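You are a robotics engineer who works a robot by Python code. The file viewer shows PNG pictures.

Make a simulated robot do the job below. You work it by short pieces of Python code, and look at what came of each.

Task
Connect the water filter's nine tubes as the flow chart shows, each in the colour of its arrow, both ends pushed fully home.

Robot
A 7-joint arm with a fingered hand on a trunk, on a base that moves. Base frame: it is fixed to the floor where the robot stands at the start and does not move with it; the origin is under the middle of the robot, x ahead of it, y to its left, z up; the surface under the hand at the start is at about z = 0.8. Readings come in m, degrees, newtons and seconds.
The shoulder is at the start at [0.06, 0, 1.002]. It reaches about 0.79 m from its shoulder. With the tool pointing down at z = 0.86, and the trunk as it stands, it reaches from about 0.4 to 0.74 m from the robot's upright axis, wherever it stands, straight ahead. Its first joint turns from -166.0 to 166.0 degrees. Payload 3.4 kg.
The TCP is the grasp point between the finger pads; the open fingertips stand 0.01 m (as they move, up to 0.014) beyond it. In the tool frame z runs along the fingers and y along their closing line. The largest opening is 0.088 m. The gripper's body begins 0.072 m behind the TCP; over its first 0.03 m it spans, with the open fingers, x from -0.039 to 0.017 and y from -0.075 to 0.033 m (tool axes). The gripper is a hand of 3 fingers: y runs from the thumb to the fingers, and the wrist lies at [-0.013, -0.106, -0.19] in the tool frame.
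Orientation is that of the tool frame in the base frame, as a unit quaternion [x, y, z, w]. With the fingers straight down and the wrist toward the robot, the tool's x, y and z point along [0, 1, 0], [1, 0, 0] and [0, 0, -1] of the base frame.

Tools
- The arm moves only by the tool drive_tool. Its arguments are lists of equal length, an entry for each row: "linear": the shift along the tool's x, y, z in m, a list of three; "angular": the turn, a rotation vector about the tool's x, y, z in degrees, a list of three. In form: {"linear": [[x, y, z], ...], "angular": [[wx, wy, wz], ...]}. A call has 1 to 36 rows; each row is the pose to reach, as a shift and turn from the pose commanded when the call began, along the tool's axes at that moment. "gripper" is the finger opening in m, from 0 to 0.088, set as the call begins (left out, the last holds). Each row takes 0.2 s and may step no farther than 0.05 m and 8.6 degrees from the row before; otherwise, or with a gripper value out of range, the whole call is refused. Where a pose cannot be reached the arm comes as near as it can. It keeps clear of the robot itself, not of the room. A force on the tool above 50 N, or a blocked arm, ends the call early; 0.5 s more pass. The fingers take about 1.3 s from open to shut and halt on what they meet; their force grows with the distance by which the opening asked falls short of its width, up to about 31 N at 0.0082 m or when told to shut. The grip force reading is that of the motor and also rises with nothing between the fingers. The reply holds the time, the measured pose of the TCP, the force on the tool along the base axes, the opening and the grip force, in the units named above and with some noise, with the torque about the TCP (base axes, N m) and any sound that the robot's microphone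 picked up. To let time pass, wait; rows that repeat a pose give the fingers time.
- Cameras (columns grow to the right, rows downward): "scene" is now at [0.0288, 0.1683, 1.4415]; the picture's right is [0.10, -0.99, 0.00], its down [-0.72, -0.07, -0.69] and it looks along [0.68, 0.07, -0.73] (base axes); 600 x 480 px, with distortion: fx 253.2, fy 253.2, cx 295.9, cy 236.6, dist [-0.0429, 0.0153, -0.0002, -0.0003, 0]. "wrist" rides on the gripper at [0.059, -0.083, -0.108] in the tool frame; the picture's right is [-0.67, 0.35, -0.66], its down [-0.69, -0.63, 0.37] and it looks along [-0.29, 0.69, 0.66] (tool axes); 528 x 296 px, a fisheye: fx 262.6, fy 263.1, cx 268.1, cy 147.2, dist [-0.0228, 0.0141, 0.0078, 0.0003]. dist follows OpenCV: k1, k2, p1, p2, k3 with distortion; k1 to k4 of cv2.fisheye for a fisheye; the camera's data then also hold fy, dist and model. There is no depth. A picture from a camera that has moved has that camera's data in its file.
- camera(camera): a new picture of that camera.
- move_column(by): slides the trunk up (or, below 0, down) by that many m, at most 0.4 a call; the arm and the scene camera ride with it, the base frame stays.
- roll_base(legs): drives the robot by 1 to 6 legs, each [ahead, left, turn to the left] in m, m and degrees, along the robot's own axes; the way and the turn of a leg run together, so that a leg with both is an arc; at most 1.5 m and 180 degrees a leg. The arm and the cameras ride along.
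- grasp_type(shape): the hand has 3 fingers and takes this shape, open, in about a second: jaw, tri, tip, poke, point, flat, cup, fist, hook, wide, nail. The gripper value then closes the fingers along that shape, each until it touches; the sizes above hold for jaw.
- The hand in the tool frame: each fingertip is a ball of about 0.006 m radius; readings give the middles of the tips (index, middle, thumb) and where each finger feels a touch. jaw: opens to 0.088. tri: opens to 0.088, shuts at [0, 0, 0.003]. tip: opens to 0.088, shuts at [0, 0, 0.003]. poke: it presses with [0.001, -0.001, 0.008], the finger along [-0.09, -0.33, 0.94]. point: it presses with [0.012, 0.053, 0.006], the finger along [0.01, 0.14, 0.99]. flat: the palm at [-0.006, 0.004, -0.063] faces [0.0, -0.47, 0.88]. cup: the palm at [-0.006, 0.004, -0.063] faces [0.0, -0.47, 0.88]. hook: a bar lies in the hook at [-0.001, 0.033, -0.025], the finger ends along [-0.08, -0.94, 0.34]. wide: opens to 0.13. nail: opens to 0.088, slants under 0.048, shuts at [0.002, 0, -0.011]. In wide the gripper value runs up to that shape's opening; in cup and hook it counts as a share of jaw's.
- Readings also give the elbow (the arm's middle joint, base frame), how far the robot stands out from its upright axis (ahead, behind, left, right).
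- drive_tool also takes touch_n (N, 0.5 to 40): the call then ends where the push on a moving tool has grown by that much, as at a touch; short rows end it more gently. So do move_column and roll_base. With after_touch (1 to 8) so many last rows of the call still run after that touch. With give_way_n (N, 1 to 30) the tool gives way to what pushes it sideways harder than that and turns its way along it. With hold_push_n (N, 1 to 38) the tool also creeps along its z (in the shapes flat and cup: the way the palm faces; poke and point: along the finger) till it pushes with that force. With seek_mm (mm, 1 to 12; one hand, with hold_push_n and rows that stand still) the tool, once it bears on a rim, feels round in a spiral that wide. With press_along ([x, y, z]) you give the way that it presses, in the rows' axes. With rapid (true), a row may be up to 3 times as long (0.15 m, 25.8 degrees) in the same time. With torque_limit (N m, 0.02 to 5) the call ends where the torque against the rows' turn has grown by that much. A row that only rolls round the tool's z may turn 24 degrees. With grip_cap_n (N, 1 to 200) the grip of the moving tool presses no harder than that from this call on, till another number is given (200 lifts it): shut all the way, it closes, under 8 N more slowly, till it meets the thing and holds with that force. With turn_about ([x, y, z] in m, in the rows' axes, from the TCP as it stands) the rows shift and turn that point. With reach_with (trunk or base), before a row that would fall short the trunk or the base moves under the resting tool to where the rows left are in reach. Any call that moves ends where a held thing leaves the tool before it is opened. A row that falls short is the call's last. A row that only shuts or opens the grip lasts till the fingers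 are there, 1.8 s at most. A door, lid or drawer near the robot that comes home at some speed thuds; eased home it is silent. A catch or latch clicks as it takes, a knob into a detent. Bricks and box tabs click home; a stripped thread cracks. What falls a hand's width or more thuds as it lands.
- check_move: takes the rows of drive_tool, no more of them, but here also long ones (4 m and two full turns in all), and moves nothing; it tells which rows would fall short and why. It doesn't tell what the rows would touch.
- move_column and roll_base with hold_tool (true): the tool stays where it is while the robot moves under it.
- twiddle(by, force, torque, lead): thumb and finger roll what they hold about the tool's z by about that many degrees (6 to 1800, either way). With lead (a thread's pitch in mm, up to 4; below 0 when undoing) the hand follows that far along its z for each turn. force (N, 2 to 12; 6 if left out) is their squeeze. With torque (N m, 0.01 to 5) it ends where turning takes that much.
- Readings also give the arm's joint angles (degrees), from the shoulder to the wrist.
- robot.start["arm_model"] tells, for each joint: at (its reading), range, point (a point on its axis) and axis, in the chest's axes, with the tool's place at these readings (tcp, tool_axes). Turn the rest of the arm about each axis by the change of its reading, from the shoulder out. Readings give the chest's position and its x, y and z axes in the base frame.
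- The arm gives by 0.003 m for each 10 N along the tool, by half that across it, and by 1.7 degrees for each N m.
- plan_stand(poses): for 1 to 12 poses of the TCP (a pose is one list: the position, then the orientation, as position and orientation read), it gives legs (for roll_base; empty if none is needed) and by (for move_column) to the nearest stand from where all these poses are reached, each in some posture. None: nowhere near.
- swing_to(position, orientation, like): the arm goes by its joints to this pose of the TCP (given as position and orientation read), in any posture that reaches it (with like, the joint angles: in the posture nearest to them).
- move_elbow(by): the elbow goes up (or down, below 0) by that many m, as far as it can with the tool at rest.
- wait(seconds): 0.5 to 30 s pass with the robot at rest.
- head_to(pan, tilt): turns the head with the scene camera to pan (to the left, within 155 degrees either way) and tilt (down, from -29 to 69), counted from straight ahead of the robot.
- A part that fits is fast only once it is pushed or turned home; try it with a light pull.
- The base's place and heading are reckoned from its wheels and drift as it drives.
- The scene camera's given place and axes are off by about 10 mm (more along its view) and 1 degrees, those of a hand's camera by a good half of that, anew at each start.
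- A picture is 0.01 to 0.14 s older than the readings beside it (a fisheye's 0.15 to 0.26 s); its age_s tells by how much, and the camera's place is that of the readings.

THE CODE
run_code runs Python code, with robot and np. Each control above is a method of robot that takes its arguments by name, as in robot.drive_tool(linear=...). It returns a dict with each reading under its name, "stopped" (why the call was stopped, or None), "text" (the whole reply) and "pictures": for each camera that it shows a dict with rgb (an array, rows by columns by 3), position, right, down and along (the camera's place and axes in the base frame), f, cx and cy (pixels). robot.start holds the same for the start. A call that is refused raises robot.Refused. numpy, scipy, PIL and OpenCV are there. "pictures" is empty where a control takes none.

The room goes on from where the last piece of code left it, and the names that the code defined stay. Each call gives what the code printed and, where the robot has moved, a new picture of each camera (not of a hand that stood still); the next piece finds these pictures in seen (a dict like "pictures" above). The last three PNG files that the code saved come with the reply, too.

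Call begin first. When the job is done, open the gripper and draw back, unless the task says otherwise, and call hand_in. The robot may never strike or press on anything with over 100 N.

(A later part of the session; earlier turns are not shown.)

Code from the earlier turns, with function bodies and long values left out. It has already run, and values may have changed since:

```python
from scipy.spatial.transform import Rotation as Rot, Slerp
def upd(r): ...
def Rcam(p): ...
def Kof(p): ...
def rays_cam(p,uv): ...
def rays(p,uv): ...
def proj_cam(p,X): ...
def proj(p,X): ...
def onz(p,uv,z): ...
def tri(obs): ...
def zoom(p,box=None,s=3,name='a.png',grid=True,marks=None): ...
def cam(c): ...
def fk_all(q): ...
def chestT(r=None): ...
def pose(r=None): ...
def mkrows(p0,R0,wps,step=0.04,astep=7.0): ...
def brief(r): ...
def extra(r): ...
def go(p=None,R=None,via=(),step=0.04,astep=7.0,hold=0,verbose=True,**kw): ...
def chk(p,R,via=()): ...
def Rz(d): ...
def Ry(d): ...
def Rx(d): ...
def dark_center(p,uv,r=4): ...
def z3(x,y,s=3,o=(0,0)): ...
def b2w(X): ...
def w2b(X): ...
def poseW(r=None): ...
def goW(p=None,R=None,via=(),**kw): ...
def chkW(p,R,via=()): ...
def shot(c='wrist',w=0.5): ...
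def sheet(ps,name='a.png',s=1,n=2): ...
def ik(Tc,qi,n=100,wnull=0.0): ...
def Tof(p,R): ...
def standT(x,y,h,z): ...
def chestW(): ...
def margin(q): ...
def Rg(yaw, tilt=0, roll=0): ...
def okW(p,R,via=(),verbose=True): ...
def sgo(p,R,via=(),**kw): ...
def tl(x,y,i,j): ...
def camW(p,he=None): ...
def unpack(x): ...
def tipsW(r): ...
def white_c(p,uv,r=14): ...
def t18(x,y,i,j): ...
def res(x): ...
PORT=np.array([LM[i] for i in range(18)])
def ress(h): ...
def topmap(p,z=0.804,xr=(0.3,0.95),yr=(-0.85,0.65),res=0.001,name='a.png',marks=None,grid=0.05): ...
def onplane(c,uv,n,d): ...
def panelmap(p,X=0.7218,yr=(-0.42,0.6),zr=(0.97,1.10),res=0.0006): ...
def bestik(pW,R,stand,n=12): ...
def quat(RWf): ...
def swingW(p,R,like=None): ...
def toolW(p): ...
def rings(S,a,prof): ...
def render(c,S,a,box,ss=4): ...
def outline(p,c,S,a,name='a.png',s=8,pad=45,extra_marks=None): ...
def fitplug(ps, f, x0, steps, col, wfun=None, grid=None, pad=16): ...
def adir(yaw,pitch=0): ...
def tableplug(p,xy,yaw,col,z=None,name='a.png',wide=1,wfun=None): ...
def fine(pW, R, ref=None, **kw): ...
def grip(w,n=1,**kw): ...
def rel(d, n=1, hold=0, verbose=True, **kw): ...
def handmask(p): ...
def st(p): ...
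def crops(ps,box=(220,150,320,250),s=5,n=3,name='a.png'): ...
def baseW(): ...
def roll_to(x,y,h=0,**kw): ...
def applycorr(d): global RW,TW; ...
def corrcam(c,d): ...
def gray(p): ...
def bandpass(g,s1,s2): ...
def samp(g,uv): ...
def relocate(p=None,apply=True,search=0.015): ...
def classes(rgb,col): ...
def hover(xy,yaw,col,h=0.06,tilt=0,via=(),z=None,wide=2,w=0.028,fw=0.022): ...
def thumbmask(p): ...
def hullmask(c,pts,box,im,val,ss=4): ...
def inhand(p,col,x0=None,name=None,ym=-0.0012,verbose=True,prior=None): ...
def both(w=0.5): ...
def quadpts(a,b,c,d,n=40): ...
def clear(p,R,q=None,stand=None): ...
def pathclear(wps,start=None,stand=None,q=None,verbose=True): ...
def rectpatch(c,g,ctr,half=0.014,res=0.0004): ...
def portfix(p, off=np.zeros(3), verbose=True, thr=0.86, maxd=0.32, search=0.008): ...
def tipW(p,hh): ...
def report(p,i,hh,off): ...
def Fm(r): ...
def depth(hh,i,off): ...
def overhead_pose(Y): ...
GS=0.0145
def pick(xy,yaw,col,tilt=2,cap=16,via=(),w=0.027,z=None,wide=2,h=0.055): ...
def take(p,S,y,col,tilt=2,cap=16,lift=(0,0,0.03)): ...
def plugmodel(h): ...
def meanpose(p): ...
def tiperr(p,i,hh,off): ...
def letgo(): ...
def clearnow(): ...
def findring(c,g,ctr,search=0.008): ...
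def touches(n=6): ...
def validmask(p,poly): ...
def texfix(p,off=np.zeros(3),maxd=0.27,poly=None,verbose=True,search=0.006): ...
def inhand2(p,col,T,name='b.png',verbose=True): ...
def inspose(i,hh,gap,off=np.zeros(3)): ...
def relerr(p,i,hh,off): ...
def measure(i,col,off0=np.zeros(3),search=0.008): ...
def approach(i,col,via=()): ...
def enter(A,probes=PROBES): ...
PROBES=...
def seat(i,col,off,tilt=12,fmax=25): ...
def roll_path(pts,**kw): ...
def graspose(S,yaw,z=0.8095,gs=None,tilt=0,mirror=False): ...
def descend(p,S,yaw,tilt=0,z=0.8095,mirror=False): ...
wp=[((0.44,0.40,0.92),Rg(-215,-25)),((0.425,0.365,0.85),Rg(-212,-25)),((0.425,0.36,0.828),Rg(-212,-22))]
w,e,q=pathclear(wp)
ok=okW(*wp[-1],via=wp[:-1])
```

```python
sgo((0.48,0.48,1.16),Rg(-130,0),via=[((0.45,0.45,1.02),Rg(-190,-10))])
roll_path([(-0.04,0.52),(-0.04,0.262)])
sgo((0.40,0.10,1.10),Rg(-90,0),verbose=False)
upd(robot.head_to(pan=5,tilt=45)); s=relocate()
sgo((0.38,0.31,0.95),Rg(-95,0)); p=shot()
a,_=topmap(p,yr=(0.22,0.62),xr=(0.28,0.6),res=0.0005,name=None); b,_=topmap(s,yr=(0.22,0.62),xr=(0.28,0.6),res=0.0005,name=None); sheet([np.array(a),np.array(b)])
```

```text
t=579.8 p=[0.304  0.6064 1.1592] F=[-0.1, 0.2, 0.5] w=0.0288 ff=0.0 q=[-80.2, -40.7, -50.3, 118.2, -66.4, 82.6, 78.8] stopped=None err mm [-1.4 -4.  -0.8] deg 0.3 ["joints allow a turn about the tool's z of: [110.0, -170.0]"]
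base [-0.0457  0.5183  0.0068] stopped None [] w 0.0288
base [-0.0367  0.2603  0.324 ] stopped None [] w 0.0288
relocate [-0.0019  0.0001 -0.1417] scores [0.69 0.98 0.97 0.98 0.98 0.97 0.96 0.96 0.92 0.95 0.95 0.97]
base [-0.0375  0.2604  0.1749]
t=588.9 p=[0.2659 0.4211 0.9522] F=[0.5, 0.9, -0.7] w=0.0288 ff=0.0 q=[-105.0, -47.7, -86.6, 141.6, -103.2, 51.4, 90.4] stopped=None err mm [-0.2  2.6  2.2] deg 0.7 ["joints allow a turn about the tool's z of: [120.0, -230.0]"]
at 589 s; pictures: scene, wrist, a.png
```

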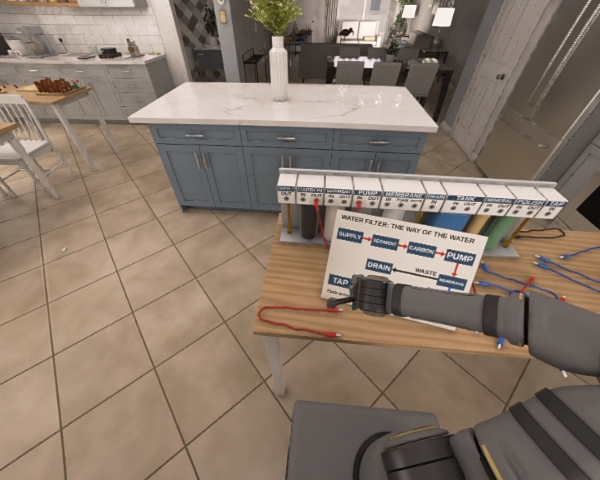

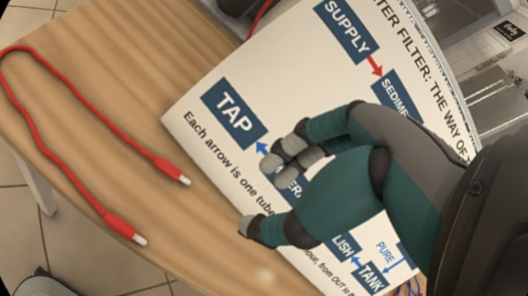

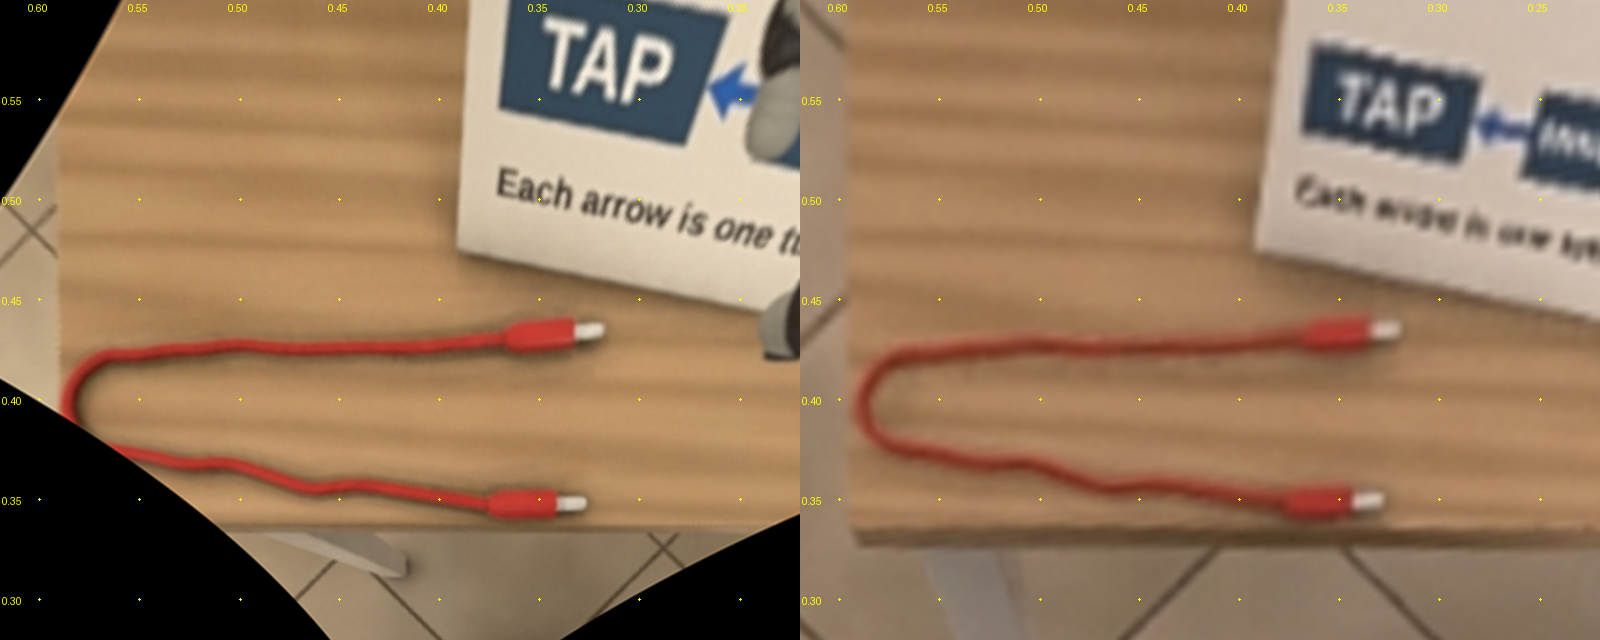

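```python
def take(p,S,y,col,tilt=1,cap=18,lift=(0,0,0.03),z=0.8095):
    gp,gR=graspose(S,y,tilt=tilt,z=z); print({k:(round(float(v[0]),3),v[1]) for k,v in clear(gp,gR).items()})
    descend(p,S,y,tilt=tilt,z=z)
    grip(0.0,3,grip_cap_n=cap,hold_push_n=3)
    rel(lift,3,verbose=False)
    return held(col)
def held(col,name='b.png'):
    T,_=touches(2); q=shot(); print(' ',st(q)[:28]); return inhand2(q,col,T,name=name)
p,S,yaw=pick((0.348,0.342),-89,'r',tilt=1)
h=take(p,S,yaw,'r',lift=(0.01,0,0.03))
```

```text
t=590.5 p=[0.2304 0.4317 0.8629] F=[0.2, 0.1, 0.4] w=0.0265 ff=0.1 q=[-120.7, -55.1, -108.6, 145.9, -128.8, 53.8, 106.2] stopped=None err mm [ 2.3  0.4 -1.6] deg 0.5 ["joints allow a turn about the tool's z of: [100.0, -100.0]"]
plug [0.3472 0.3436 0.8063] yaw -87.9 loss 427.0
{'chart': (0.088, 'finger'), 'filter': (0.333, 'finger'), 'table': (0.015, 'thumb')}
  lateral err [0.2 0.1] h 0.0141
t=594.5 W=[0.3457 0.3592 0.8104] F=[ 0.2 -0.3  1.4] w=0.0268 ff=0.1 ['touch: [[0.0105, 0.0201, 0.0094], [-0.0088, 0.018, 0.01], -]', "stopped in row 6: the force on the tool changed by as much as was asked; the commanded pose now lies on the row's line, as far along as the tool got"]
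t=596.3 p=[0.2176 0.4544 0.8106] F=[-0.1, 0.6, 4.0] w=0.0078 ff=18.1 q=[-132.9, -66.5, -120.7, 142.0, -142.2, 61.6, 113.6] stopped=None [[0.0071, 0.0099, 0.003], [-0.0081, 0.0089, 0.0033], [0.0002, -0.0109, 0.002]] ['mean force: [0.06, 0.44, 2.17]', 'touch: [[0.0078, 0.0085, 0.0047], [-0.0091, 0.005, 0.0031], [0.0003, -0.0078, 0.0023]]', "joints allow a turn about the tool's z of: [80.0, -100.0]"]
  t=598.8 w=0.0078 ff=18.1 tip
  in hand: shoulder -17.1 z 3.5 pitch 0.5 kink 3 | touch y -1.2 z 2.5 yaw 3.0 pitch 1.3 tip [-33.1  -2.9   3.1] loss 2
at 599 s; pictures: scene, wrist, a.png, b.png
```

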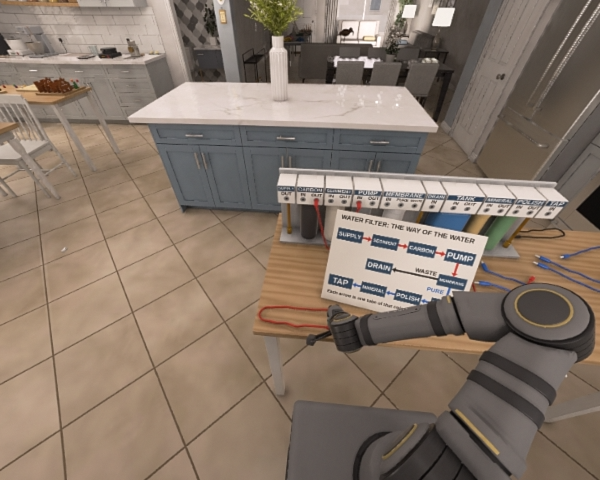

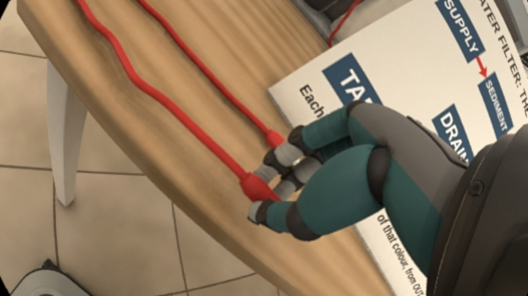

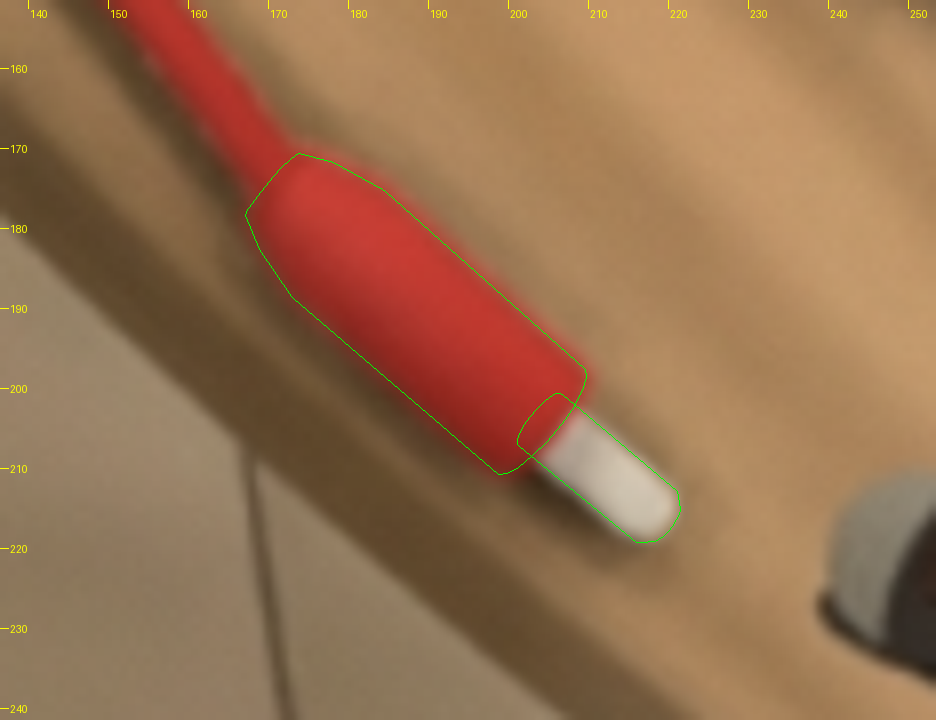

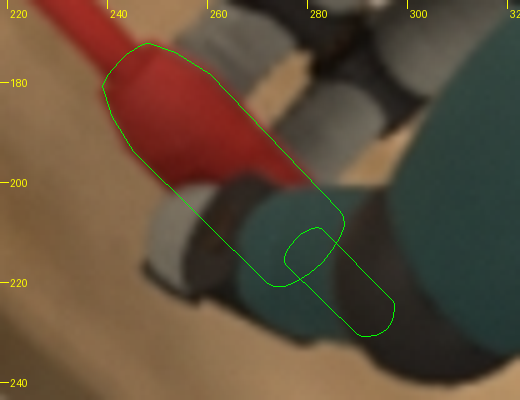

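```python
rel([0.02,0.02,0.04],3,verbose=False)
r=upd(robot.move_elbow(by=0.2)); print(brief(r),r['elbow'],extra(r))
wp=[((0.42,0.45,0.97),Rg(-65,15)),((0.47,0.48,1.09),Rg(-15,30))]
pathclear(wp); okW(*wp[-1],via=wp[:-1])
```

```text
t=601.6 p=[0.2397 0.4828 0.8795] F=[0.1, 0.1, 0.4] w=0.0078 ff=17.9 q=[-161.7, -23.9, -138.5, 138.4, -119.9, 28.5, 128.3] stopped=None [0.0747, 0.2773, 1.3322] ['touch: [[0.0061, 0.0061, 0.0026], [-0.0082, 0.0049, 0.0026], [-0.0015, -0.0081, 0.0022]]', 'out of reach, approached as far as the arm can: row 1']
clear {'chart': (np.float64(0.1), 'tip', [0.38, 0.39, 0.89]), 'filter': (np.float64(0.234), 'tip', [0.47, 0.48, 1.09]), 'table': (np.float64(0.1), 'thumb', [0.38, 0.39, 0.89])} ik err 0.000 margin 0 [-133.  -37.  -92.  107.  -53.   31.  -23.]
at 602 s; pictures: scene, wrist
```

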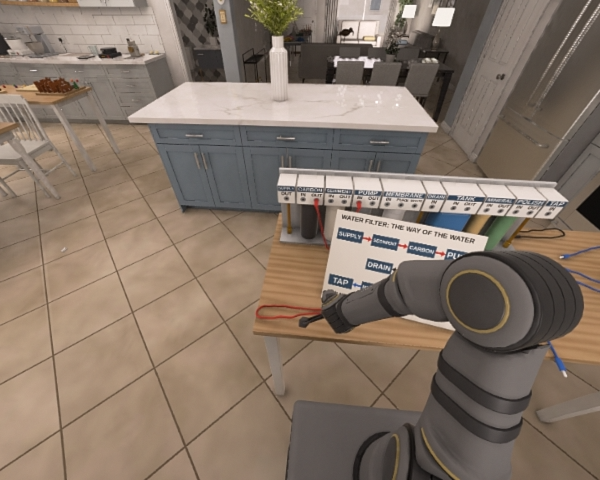

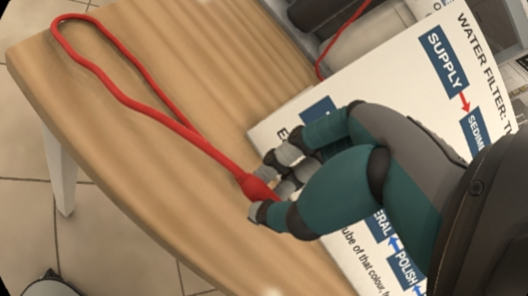

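```python
hh=dict(S=np.array([-0.016,-0.002,0.0035]),a=np.array([-1,0,0.]))
for gap in (0.03,-0.014):
    pp,R=inspose(1,hh,gap)
    for yb in (0.262,0.285):
        q,e=ik(np.linalg.inv(standT(0.15,yb,0,1.10))@Tof(pp,R),[-150,-60,-100,70,-30,70,-70],wnull=0.1); print(gap,yb,q.round(0),round(e,4))
wp=[((0.41,0.44,0.98),Rg(-70,20)),((0.42,0.44,1.17),Rg(-40,48))]
pathclear(wp); r=sgo(*wp[-1],via=wp[:-1],step=0.025,astep=6)
r=upd(robot.move_elbow(by=0.2)); print(brief(r),r['elbow'],extra(r))
s,p=both(); zoom(s,(200,120,450,400),s=4,name='a.png'); crops([p],n=1,name='b.png')
```

```text
0.03 0.262 [-150.  -62. -100.   78.  -32.   62.  -54.] 0.0
0.03 0.285 [-147.  -61. -101.   79.  -30.   63.  -56.] 0.0
-0.014 0.262 [-160.  -68. -102.   59.  -35.   70.  -58.] 0.0001
-0.014 0.285 [-156.  -67. -102.   62.  -33.   70.  -60.] 0.0001
clear {'chart': (np.float64(0.102), 'tip', [0.38, 0.39, 0.9]), 'filter': (np.float64(0.273), 'finger', [0.41, 0.44, 0.98]), 'table': (np.float64(0.101), 'thumb', [0.38, 0.39, 0.9])} ik err 0.000 margin 0 [-164.   17. -133.  118.  -33.   25.   -7.]
t=604.8 p=[0.2614 0.5561 1.1694] F=[-0.2, 0.5, -0.6] w=0.0068 ff=18.3 q=[-110.3, -25.2, -58.6, 118.3, -81.7, 52.6, 21.2] stopped=None err mm [-0.5  1.7 -0.6] deg 0.5 ['touch: [[0.0066, 0.0061, 0.0026], [-0.0062, 0.0059, 0.003], [0.0001, -0.0077, 0.0034]]', "joints allow a turn about the tool's z of: [200.0, -90.0]"]
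t=606.4 p=[0.2616 0.5563 1.1676] F=[0.0, -0.4, -0.4] w=0.0068 ff=18.0 q=[-84.6, -14.6, -40.2, 118.3, -70.2, 41.4, 17.8] stopped=None [-0.0246, 0.2211, 1.3616] ['touch: [[0.0071, 0.0053, 0.003], [-0.006, 0.006, 0.0032], [-0.0006, -0.0072, 0.0038]]', 'out of reach, approached as far as the arm can: row 1']
at 607 s; pictures: scene, wrist, a.png, b.png
```

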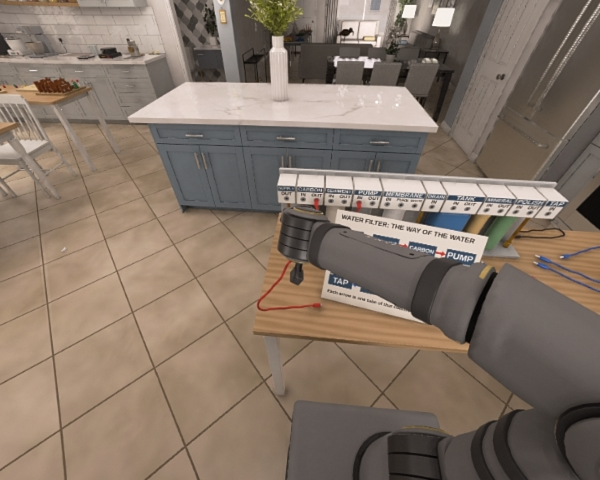

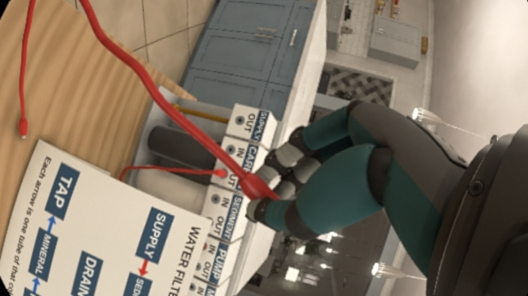

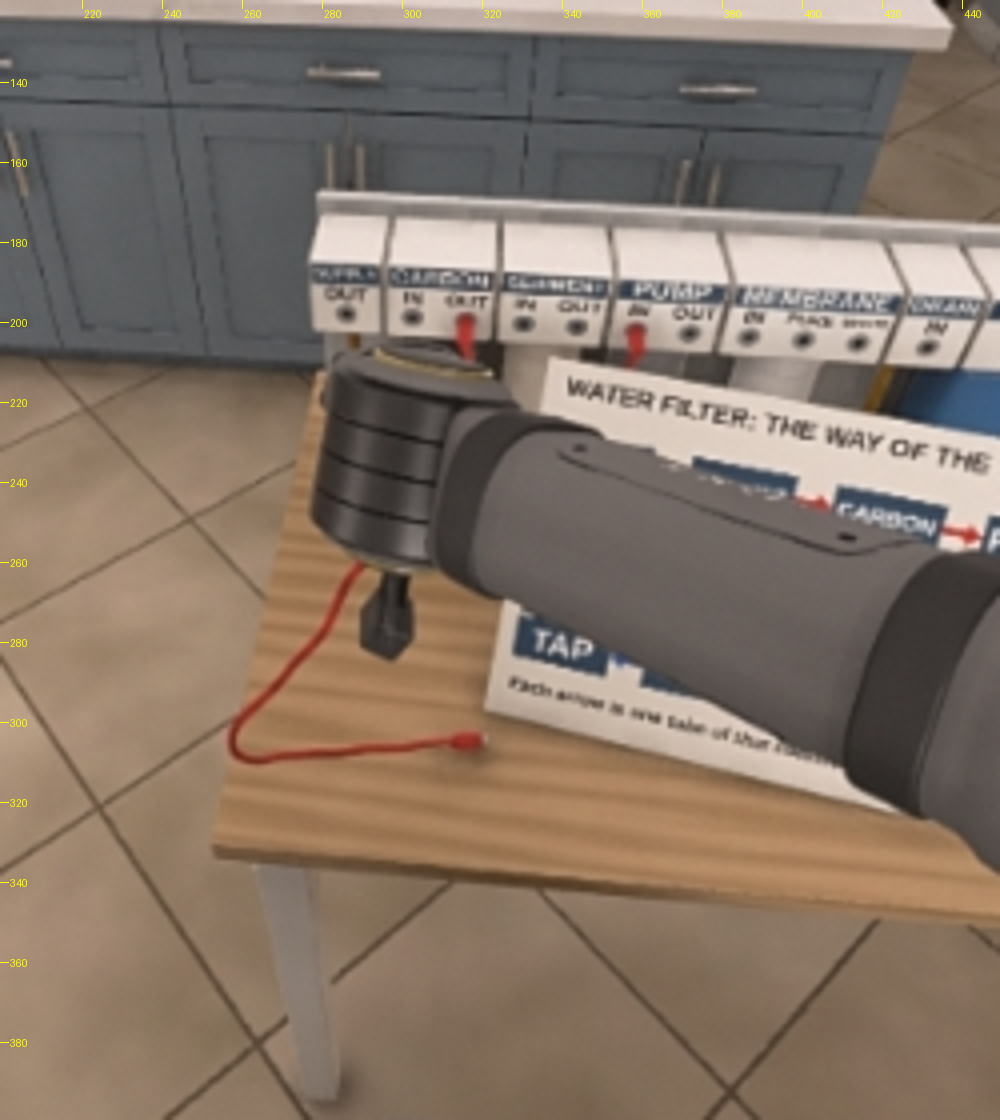

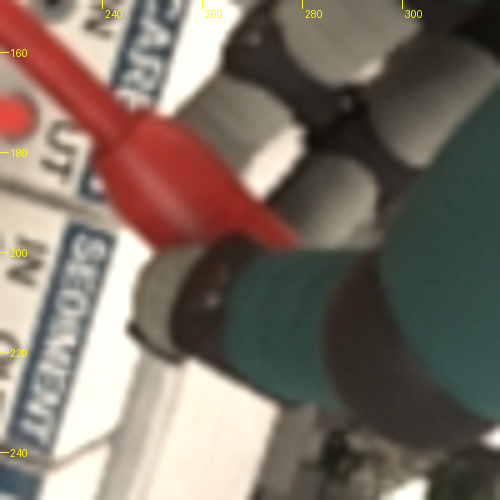

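```python
roll_to(0.15,0.275,0,touch_n=8)
grip(0.0,1,grip_cap_n=21)
A=approach(1,'r',via=[((0.645,0.48,1.12),Rg(-10,20))])
s=shot('scene'); zoom(s,(200,150,450,430),s=4,name='c.png'); clearnow()
```

```text
base [0.1562 0.2754 0.0535] stopped None ['touch: [[0.0063, 0.0056, 0.0027], [-0.006, 0.0059, 0.0027], [-0.0008, -0.0072, 0.0029]]'] w 0.0071
t=612.1 p=[0.4401 0.6306 1.1677] F=[-0.5, -0.6, -0.4] w=0.0067 ff=20.3 q=[-84.7, -14.7, -40.3, 118.4, -70.3, 41.4, 17.8] stopped=None [[0.0075, 0.0092, 0.0033], [-0.0051, 0.009, 0.0036], [0.0011, -0.011, 0.0023]] ['mean force: [-0.15, 0.29, -0.26]', 'touch: [[0.0076, 0.0059, 0.0033], [-0.0038, 0.0058, 0.0033], [0.0001, -0.0076, 0.0031]]', "joints allow a turn about the tool's z of: [200.0, -160.0]"]
clear {'chart': (np.float64(0.056), 'camera', [0.66, 0.48, 1.03]), 'filter': (np.float64(0.043), 'palm', [0.66, 0.48, 1.03]), 'table': (np.float64(0.232), 'thumb', [0.66, 0.48, 1.03])} ik err 0.000 margin 13 [-149.  -56. -107.   81.  -21.   59.  -60.]
  texfix mm [ 6.1  0.2 -0.6] n 2063 rms 0.47
  in hand: shoulder -17.3 z 4.5 pitch -5.9 kink -12 | touch y 0.2 z 2.8 yaw -1.8 pitch 0.5 tip [-33.2   1.3   1.1] loss 6
forearm axis to chart 0.152 elbow [0.43 0.18 1.23] {'chart': (0.056, 'camera'), 'filter': (0.044, 'palm'), 'table': (0.231, 'thumb')}
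at 620 s; pictures: scene, wrist, b.png, a.png, c.png
```

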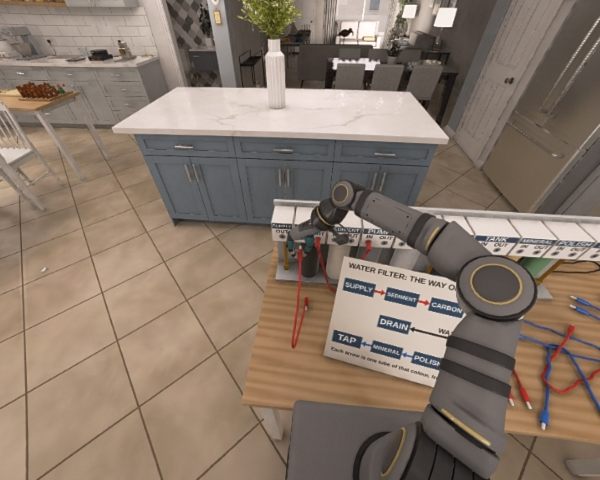

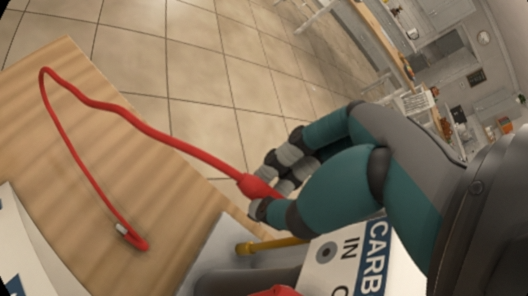

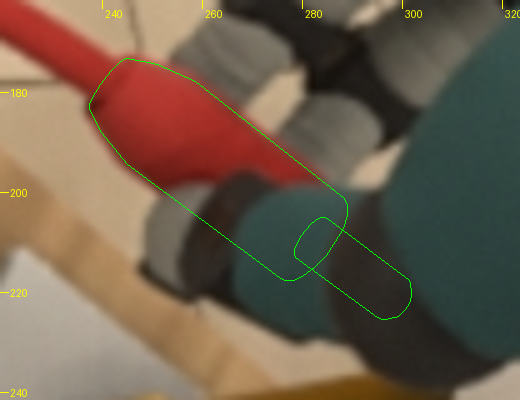

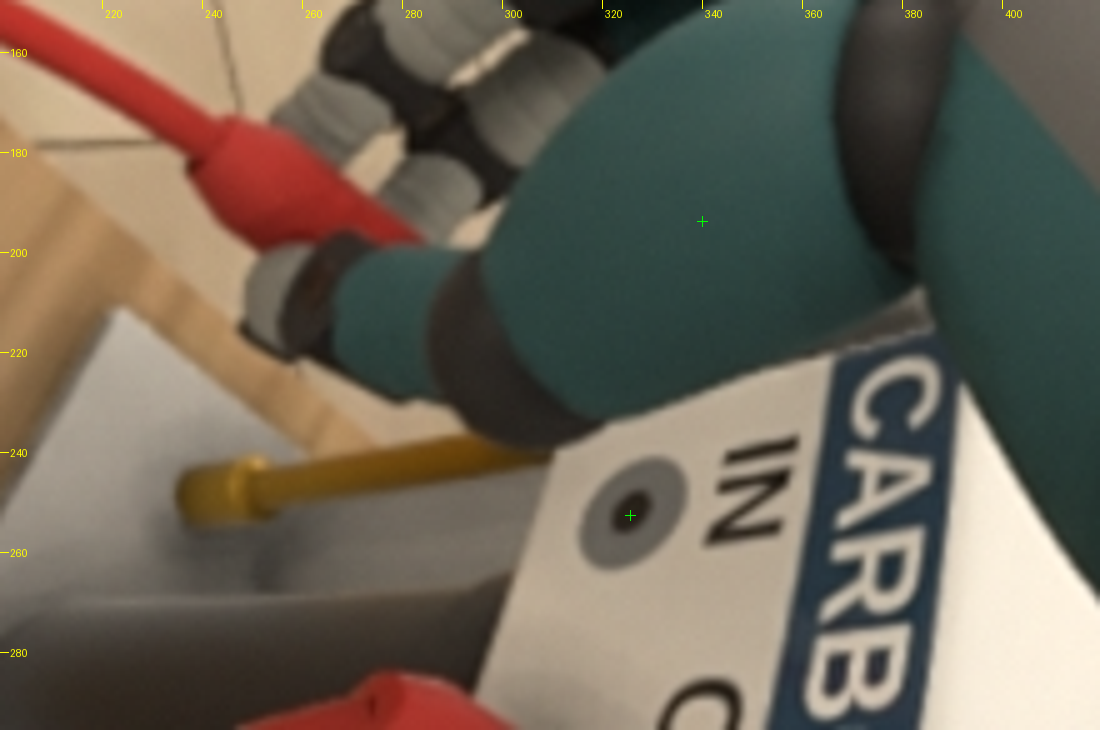

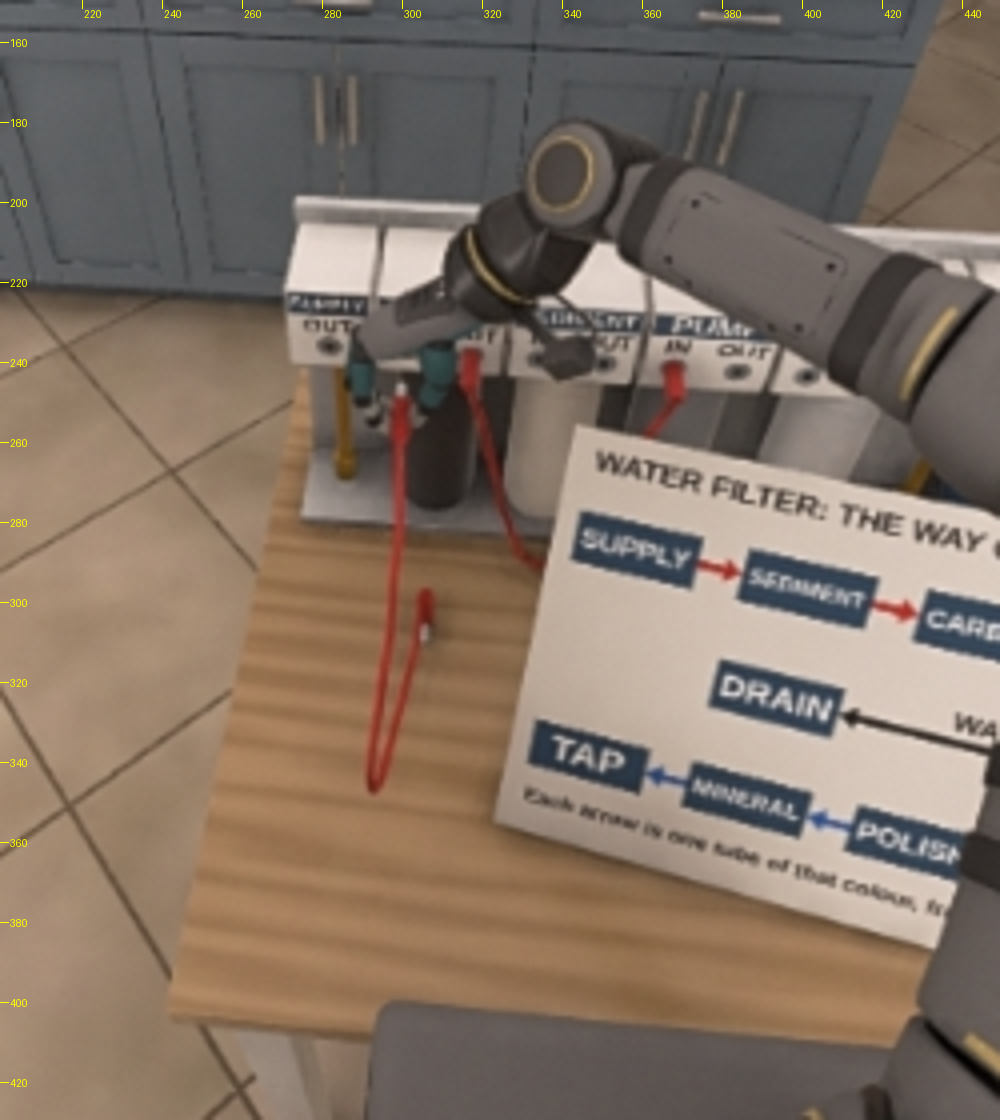

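```python
ok=enter(A); print(ok); crops([A['p']],n=1,name='b.png')
```

```text
texfix mm [ 2.3 -0.5  0.2] n 1061 rms 0.54
  at 12 mm [-9.4  2.1 -1.2]
  probe (0, 0) tip-port [ 4.  -1.3  2.3] [-1.6  0.1  0.4] touch
    3.6 [-5.3  0.9 -0.1] [];    4.0 [-7.6  0.3 -0.4] [];
  final tip-port [ 3.3 -1.1  2.8]
False
at 631 s; pictures: scene, wrist, b.png
```

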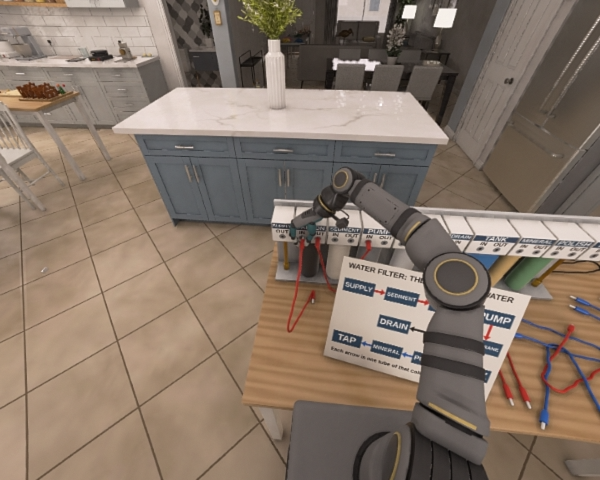

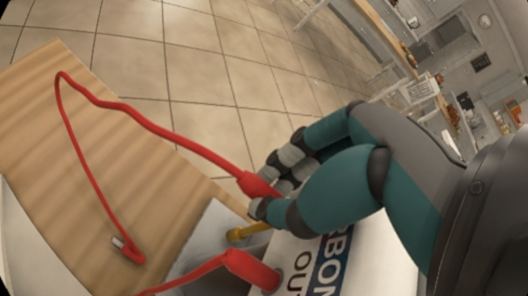

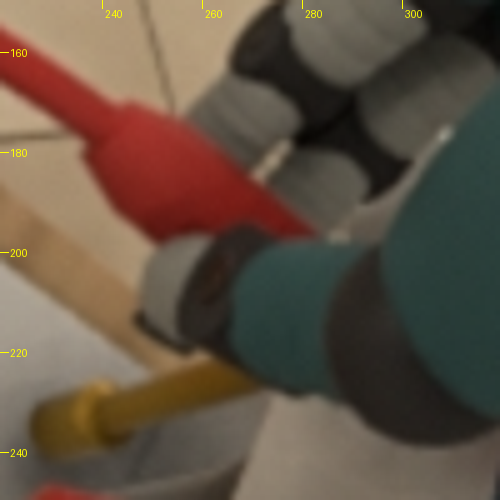

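```python
def enter(A,probes=None):
    probes=probes or PROBES
    i,off,hh,p=A['i'],A['off'],A['hh'],A['p']
    pp,R=inspose(i,hh,0.005,off); pr,Rr=poseW(); pt,Rt=toolW(p)
    # pure command increments from the measured picture
    Rd=Rt.T@R; d=Rt.T@(pp-pt); n=3
    rv=np.degrees(Rot.from_matrix(Rd).as_rotvec())
    r=upd(robot.drive_tool(linear=[(d*(k+1)/n).tolist() for k in range(n)]+[d.tolist()],angular=[(rv*(k+1)/n).tolist() for k in range(n)]+[rv.tolist()]))
    last=np.zeros(2)
    def dep(p): return (relerr(p,i,hh,off)+depth(hh,i,off)/1000)/2
    for pb in probes:
        d=np.array(pb)-last; last=np.array(pb)
        if np.abs(d).max()>0: rel([0,d[0],d[1]],1,hold=1,verbose=False)
        r=rel([0.012,0,0],8,touch_n=2.2,verbose=False)
        p=shot(); e=dep(p); F=Fm(p['r']); print('  probe',np.round(np.array(pb)*1000,1),'tip-port',(e*1000).round(1),F.round(1),r['stopped'] and 'touch')
        if e[0]>0.0035:
            for k in range(10):
                r=rel([0.0016,np.clip(F[1]*0.00025,-0.0005,0.0005),np.clip((F[2]+0.2)*0.00025,-0.0005,0.0005)],1,hold=2,verbose=False)
                F=Fm(r); d=depth(hh,i,off)[0]; print('    %.1f'%d,F.round(1),[l for l in extra(r) if l.startswith(('heard','stop'))] or '',end=';')
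                if F[0]<-7.5 or d>15 or (F[0]<-4.5 and d<5.5): break
            p=shot(); e=dep(p); print('\n  final tip-port',(e*1000).round(1)); A['p2']=p; A['e']=e
            if e[0]>0.009: return True
            rel([-0.002,0,0],1,verbose=False)
        rel([-0.005-max(e[0],0),0,0],2,hold=1,verbose=False)
    print('  NOT IN'); return False
def measure(i,col,off0=np.zeros(3),search=0.008):
    T,_=touches(4); p=shot(w=0.5)
    off=texfix(p,off0,search=search); c=camW(p)
    f=findring(c,gray(p),PORT[i]+(off0 if off is None else off),0.004 if off is not None else search)
    if f is not None and f[1]>0.9:
        dr=f[0]-PORT[i]
        if off is None:
            ray=f[0]-c['position']; dr=dr-ray*dr[2]/ray[2]
        print('  ring mm',(dr*1000).round(1),'%.2f'%f[1]); off=dr
    hh=inhand2(p,col,T)
    zoom(p,(200,150,420,296),s=5,name='a.png',marks=proj(c,PORT[max(i-2,0):i+3]+(0 if off is None else off)))
    return dict(i=i,col=col,p=p,off=off,hh=hh)
rel([-0.034,0.002,-0.002],4,hold=1,verbose=False)
A=measure(1,'r',np.array([0.005,0,0]),search=0.004)
ok=enter(A); print(ok)
```

```text
texfix mm [ 5.3 -0.3 -0.8] n 1705 rms 0.48
  in hand: shoulder -16.4 z 2.2 pitch -10.0 kink -15 | touch y -0.4 z 3.0 yaw -2.5 pitch -1.0 tip [-32.1   1.   -1.6] loss 34
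  probe [ 1.2 -0.5] tip-port [4.1 1.8 0.3] [-0.8 -0.3 -0.4] touch
    3.2 [-4.1 -0.7 -1.5] ;    7.0 [-3.9 -0.7 -1.5] ['heard: thud', 'stopped in row 3: the held thing left the tool; the commanded pose is now the measured one'];    8.8 [-0.2  0.   0. ] ;    9.6 [ 0.1 -0.1  0. ] ;    11.0 [-1.  -0.3 -0.4] ;    11.1 [-5.6 -0.7  0.2] ;    12.5 [-6.8 -0.9  0.2] ;    13.1 [-10.1  -2.1  -0.3] ;
  final tip-port [12.7  1.6  0.5]
True
at 660 s; pictures: scene, wrist, b.png, a.png
```

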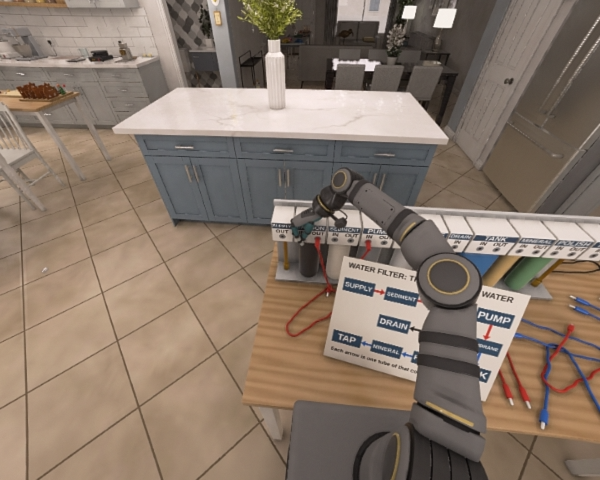

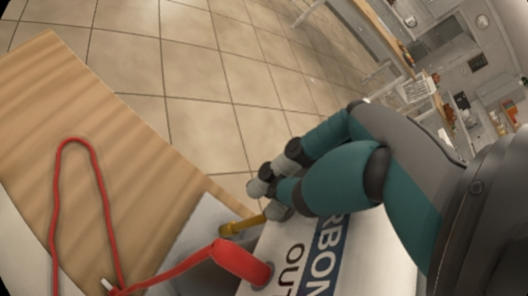

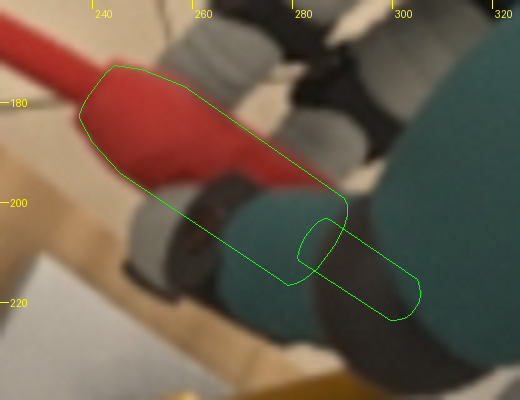

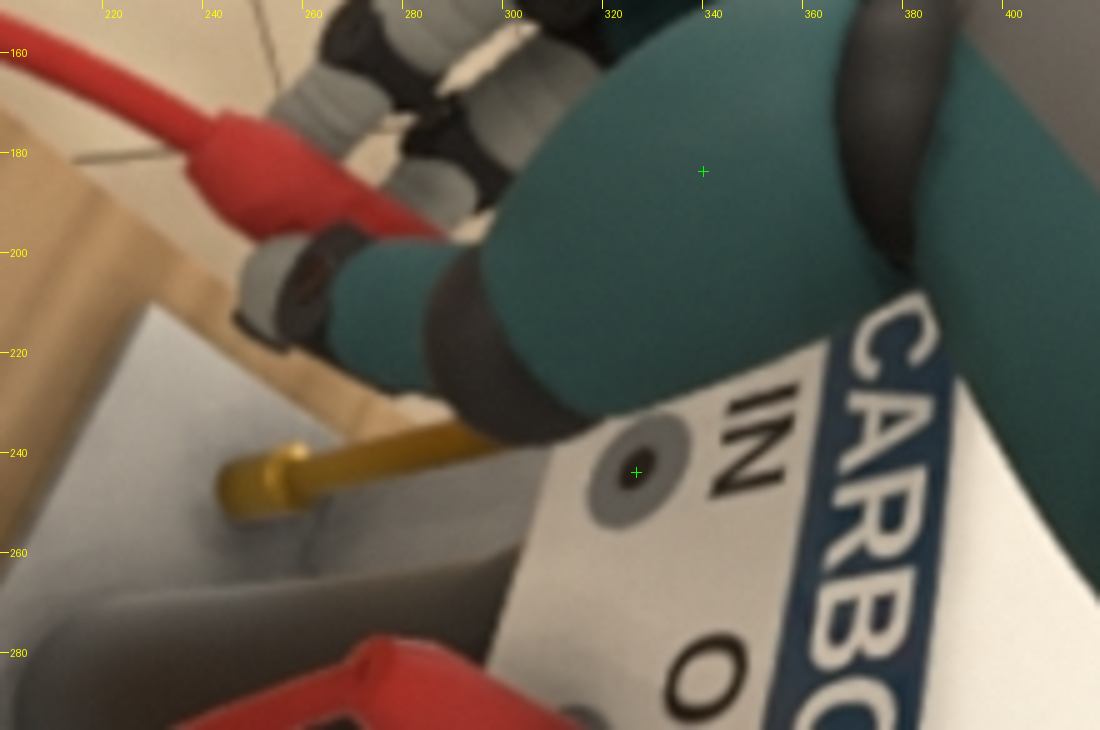

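```python
r=rel([-0.03,0,0],4)
print(r['text'][:800])
r=rel([-0.0,0,0.12],6)
print(poseW())
import inspect
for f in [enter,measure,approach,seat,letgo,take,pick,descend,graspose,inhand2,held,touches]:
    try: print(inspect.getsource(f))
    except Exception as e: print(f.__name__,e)
```

```text
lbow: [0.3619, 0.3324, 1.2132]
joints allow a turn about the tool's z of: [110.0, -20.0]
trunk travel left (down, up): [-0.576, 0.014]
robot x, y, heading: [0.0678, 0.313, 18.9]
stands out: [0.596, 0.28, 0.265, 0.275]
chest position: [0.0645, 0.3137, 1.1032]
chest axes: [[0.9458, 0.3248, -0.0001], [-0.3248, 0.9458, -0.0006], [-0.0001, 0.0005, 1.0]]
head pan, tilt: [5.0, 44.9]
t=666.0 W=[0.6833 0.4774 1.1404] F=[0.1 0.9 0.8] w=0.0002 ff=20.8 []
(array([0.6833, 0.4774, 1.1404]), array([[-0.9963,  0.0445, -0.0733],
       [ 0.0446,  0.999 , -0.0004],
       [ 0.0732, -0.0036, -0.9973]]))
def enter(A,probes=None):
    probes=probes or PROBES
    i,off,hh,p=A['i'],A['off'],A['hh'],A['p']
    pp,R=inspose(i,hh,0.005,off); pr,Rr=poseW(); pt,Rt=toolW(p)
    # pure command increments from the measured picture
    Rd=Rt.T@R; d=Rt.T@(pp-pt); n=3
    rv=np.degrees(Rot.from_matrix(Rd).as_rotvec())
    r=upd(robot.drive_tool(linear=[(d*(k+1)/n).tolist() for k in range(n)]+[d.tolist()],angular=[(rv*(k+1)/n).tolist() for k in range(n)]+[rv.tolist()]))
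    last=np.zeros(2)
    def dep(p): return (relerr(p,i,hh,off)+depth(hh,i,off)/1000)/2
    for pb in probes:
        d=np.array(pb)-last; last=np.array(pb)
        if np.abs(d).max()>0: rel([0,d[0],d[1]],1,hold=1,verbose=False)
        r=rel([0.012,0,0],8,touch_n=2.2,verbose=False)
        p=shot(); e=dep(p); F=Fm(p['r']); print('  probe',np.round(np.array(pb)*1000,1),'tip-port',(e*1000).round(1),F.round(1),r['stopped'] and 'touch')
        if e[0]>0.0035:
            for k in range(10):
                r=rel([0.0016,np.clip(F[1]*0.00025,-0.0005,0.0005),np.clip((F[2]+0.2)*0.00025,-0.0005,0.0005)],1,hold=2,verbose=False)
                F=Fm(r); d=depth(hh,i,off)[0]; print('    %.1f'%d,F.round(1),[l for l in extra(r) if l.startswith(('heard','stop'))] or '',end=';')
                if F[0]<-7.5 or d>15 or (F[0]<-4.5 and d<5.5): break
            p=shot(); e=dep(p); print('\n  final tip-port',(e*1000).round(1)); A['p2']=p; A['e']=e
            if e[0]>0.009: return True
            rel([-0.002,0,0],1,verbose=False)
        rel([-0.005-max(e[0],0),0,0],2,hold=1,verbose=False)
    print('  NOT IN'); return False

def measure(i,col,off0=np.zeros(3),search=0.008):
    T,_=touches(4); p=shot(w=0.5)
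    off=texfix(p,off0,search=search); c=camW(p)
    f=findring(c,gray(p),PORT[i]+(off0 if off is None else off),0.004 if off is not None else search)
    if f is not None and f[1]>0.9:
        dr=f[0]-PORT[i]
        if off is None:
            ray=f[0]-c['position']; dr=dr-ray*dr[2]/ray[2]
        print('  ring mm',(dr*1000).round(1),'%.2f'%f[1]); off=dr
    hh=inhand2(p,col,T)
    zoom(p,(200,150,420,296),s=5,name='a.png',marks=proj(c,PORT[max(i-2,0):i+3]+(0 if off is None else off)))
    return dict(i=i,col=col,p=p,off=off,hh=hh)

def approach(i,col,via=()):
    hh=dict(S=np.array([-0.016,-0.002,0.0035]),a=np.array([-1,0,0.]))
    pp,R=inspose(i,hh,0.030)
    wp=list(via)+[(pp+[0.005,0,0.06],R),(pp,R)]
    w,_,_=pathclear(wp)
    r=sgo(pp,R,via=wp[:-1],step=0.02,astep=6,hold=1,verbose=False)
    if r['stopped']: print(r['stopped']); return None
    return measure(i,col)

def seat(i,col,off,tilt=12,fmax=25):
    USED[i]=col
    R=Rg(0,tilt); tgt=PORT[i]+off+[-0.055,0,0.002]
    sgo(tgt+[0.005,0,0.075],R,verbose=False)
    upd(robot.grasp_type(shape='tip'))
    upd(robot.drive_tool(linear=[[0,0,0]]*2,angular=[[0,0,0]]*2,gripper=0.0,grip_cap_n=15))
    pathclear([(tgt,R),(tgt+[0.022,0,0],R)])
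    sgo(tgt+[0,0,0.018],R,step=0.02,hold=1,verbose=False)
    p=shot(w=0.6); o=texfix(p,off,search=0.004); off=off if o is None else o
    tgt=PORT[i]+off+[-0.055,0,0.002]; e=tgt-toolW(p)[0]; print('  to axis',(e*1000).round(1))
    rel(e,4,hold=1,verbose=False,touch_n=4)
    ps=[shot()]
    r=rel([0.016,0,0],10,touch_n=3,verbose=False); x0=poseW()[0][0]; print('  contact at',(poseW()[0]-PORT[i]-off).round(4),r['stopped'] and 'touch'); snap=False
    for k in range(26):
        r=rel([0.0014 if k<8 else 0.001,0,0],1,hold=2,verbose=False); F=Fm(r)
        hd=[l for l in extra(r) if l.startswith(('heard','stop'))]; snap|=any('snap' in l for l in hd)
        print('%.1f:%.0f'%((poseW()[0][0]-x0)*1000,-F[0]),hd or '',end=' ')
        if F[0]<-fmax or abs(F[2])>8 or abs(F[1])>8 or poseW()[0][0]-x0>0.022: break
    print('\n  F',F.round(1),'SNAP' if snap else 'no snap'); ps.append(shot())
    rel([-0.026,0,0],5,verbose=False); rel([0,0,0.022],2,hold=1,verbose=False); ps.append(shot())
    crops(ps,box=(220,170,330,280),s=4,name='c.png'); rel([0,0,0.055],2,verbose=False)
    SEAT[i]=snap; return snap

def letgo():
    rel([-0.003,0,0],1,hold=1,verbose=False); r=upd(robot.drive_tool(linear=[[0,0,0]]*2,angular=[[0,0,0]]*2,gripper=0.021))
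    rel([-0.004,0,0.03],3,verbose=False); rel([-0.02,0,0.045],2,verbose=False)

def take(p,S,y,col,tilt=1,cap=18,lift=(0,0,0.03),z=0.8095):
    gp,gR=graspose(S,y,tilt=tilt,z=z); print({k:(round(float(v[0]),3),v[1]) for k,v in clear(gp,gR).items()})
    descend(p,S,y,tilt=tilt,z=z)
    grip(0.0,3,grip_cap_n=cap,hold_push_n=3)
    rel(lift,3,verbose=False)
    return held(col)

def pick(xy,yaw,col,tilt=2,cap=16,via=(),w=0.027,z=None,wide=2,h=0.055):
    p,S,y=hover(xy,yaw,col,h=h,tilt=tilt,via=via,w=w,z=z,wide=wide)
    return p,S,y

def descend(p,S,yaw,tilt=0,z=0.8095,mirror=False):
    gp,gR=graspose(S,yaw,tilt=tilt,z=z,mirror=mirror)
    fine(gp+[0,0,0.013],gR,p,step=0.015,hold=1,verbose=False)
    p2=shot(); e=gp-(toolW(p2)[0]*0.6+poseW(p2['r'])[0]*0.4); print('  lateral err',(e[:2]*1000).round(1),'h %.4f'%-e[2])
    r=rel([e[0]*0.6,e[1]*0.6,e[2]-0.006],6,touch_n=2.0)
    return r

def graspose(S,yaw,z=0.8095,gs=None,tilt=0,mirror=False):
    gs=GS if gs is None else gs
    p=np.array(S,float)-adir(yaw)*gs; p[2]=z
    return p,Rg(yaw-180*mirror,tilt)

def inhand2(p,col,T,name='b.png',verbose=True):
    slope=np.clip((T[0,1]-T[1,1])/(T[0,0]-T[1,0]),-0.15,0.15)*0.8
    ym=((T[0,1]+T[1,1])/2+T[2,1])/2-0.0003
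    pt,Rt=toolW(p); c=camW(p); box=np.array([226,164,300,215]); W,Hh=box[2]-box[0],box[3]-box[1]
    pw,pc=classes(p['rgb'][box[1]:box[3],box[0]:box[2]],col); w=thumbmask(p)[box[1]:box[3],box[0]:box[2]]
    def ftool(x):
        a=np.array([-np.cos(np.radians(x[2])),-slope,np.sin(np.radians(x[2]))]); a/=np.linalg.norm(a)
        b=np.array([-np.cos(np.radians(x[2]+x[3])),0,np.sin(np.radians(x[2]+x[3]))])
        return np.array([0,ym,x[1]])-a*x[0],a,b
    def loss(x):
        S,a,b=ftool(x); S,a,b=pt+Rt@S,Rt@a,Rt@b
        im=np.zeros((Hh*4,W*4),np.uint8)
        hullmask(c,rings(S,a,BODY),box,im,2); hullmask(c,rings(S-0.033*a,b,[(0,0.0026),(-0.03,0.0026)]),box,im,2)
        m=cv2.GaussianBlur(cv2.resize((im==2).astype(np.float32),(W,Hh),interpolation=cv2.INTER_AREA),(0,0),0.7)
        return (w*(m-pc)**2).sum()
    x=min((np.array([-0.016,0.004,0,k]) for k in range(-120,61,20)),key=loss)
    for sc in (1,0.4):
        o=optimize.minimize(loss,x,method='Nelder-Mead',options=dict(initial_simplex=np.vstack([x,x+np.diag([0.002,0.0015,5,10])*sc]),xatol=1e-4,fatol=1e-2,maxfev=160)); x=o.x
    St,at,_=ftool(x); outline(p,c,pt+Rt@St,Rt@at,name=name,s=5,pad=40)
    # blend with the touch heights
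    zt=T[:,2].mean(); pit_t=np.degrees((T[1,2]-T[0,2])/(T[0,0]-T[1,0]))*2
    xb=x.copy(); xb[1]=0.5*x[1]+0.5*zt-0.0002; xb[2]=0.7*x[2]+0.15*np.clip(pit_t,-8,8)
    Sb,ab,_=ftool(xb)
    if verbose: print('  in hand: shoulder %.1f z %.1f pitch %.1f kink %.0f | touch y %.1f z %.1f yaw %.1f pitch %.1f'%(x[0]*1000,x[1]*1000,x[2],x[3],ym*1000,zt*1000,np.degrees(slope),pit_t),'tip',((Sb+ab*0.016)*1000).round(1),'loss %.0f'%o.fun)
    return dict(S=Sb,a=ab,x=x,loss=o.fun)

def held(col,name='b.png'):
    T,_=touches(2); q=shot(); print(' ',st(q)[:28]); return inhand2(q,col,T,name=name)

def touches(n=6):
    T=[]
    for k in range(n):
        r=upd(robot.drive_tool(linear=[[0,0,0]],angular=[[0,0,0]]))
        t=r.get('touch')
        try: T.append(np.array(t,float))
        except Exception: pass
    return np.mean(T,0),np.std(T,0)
at 666 s; pictures: scene, wrist
```

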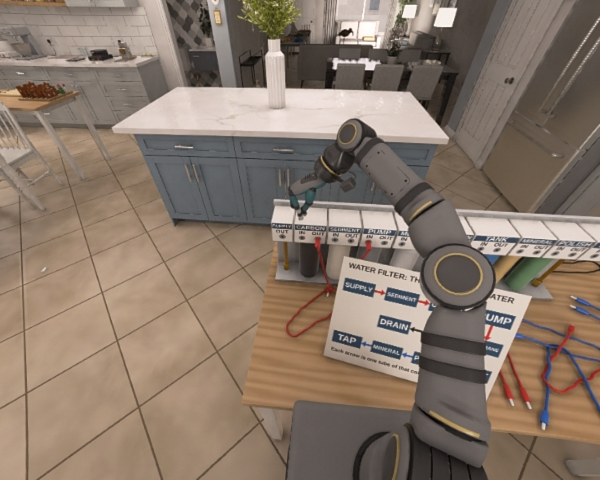

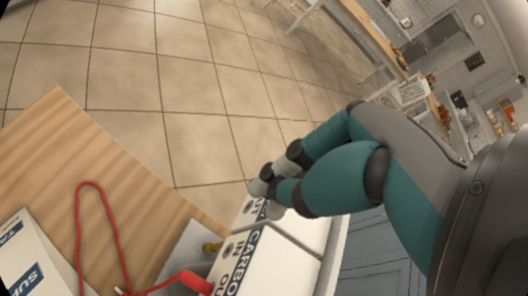

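```python
print(PROBES,GS)
ps=shot('scene'); zoom(ps,(240,200,400,400),s=5,name='a.png')
pw=shot('wrist'); zoom(pw,(0,150,264,296),s=4,name='b.png')
```

```text
[(np.float64(0.0012), np.float64(-0.0005)), (np.float64(0.0026), np.float64(-0.0023)), (np.float64(-0.0002000000000000001), np.float64(0.0013)), (np.float64(0.0031999999999999997), np.float64(0.001)), (np.float64(-0.0008000000000000001), np.float64(-0.002)), (np.float64(0.004), np.float64(-0.0040999999999999995)), (np.float64(-0.0016), np.float64(0.0031))] 0.0145
at 672 s; pictures: scene, wrist, a.png, b.png
```

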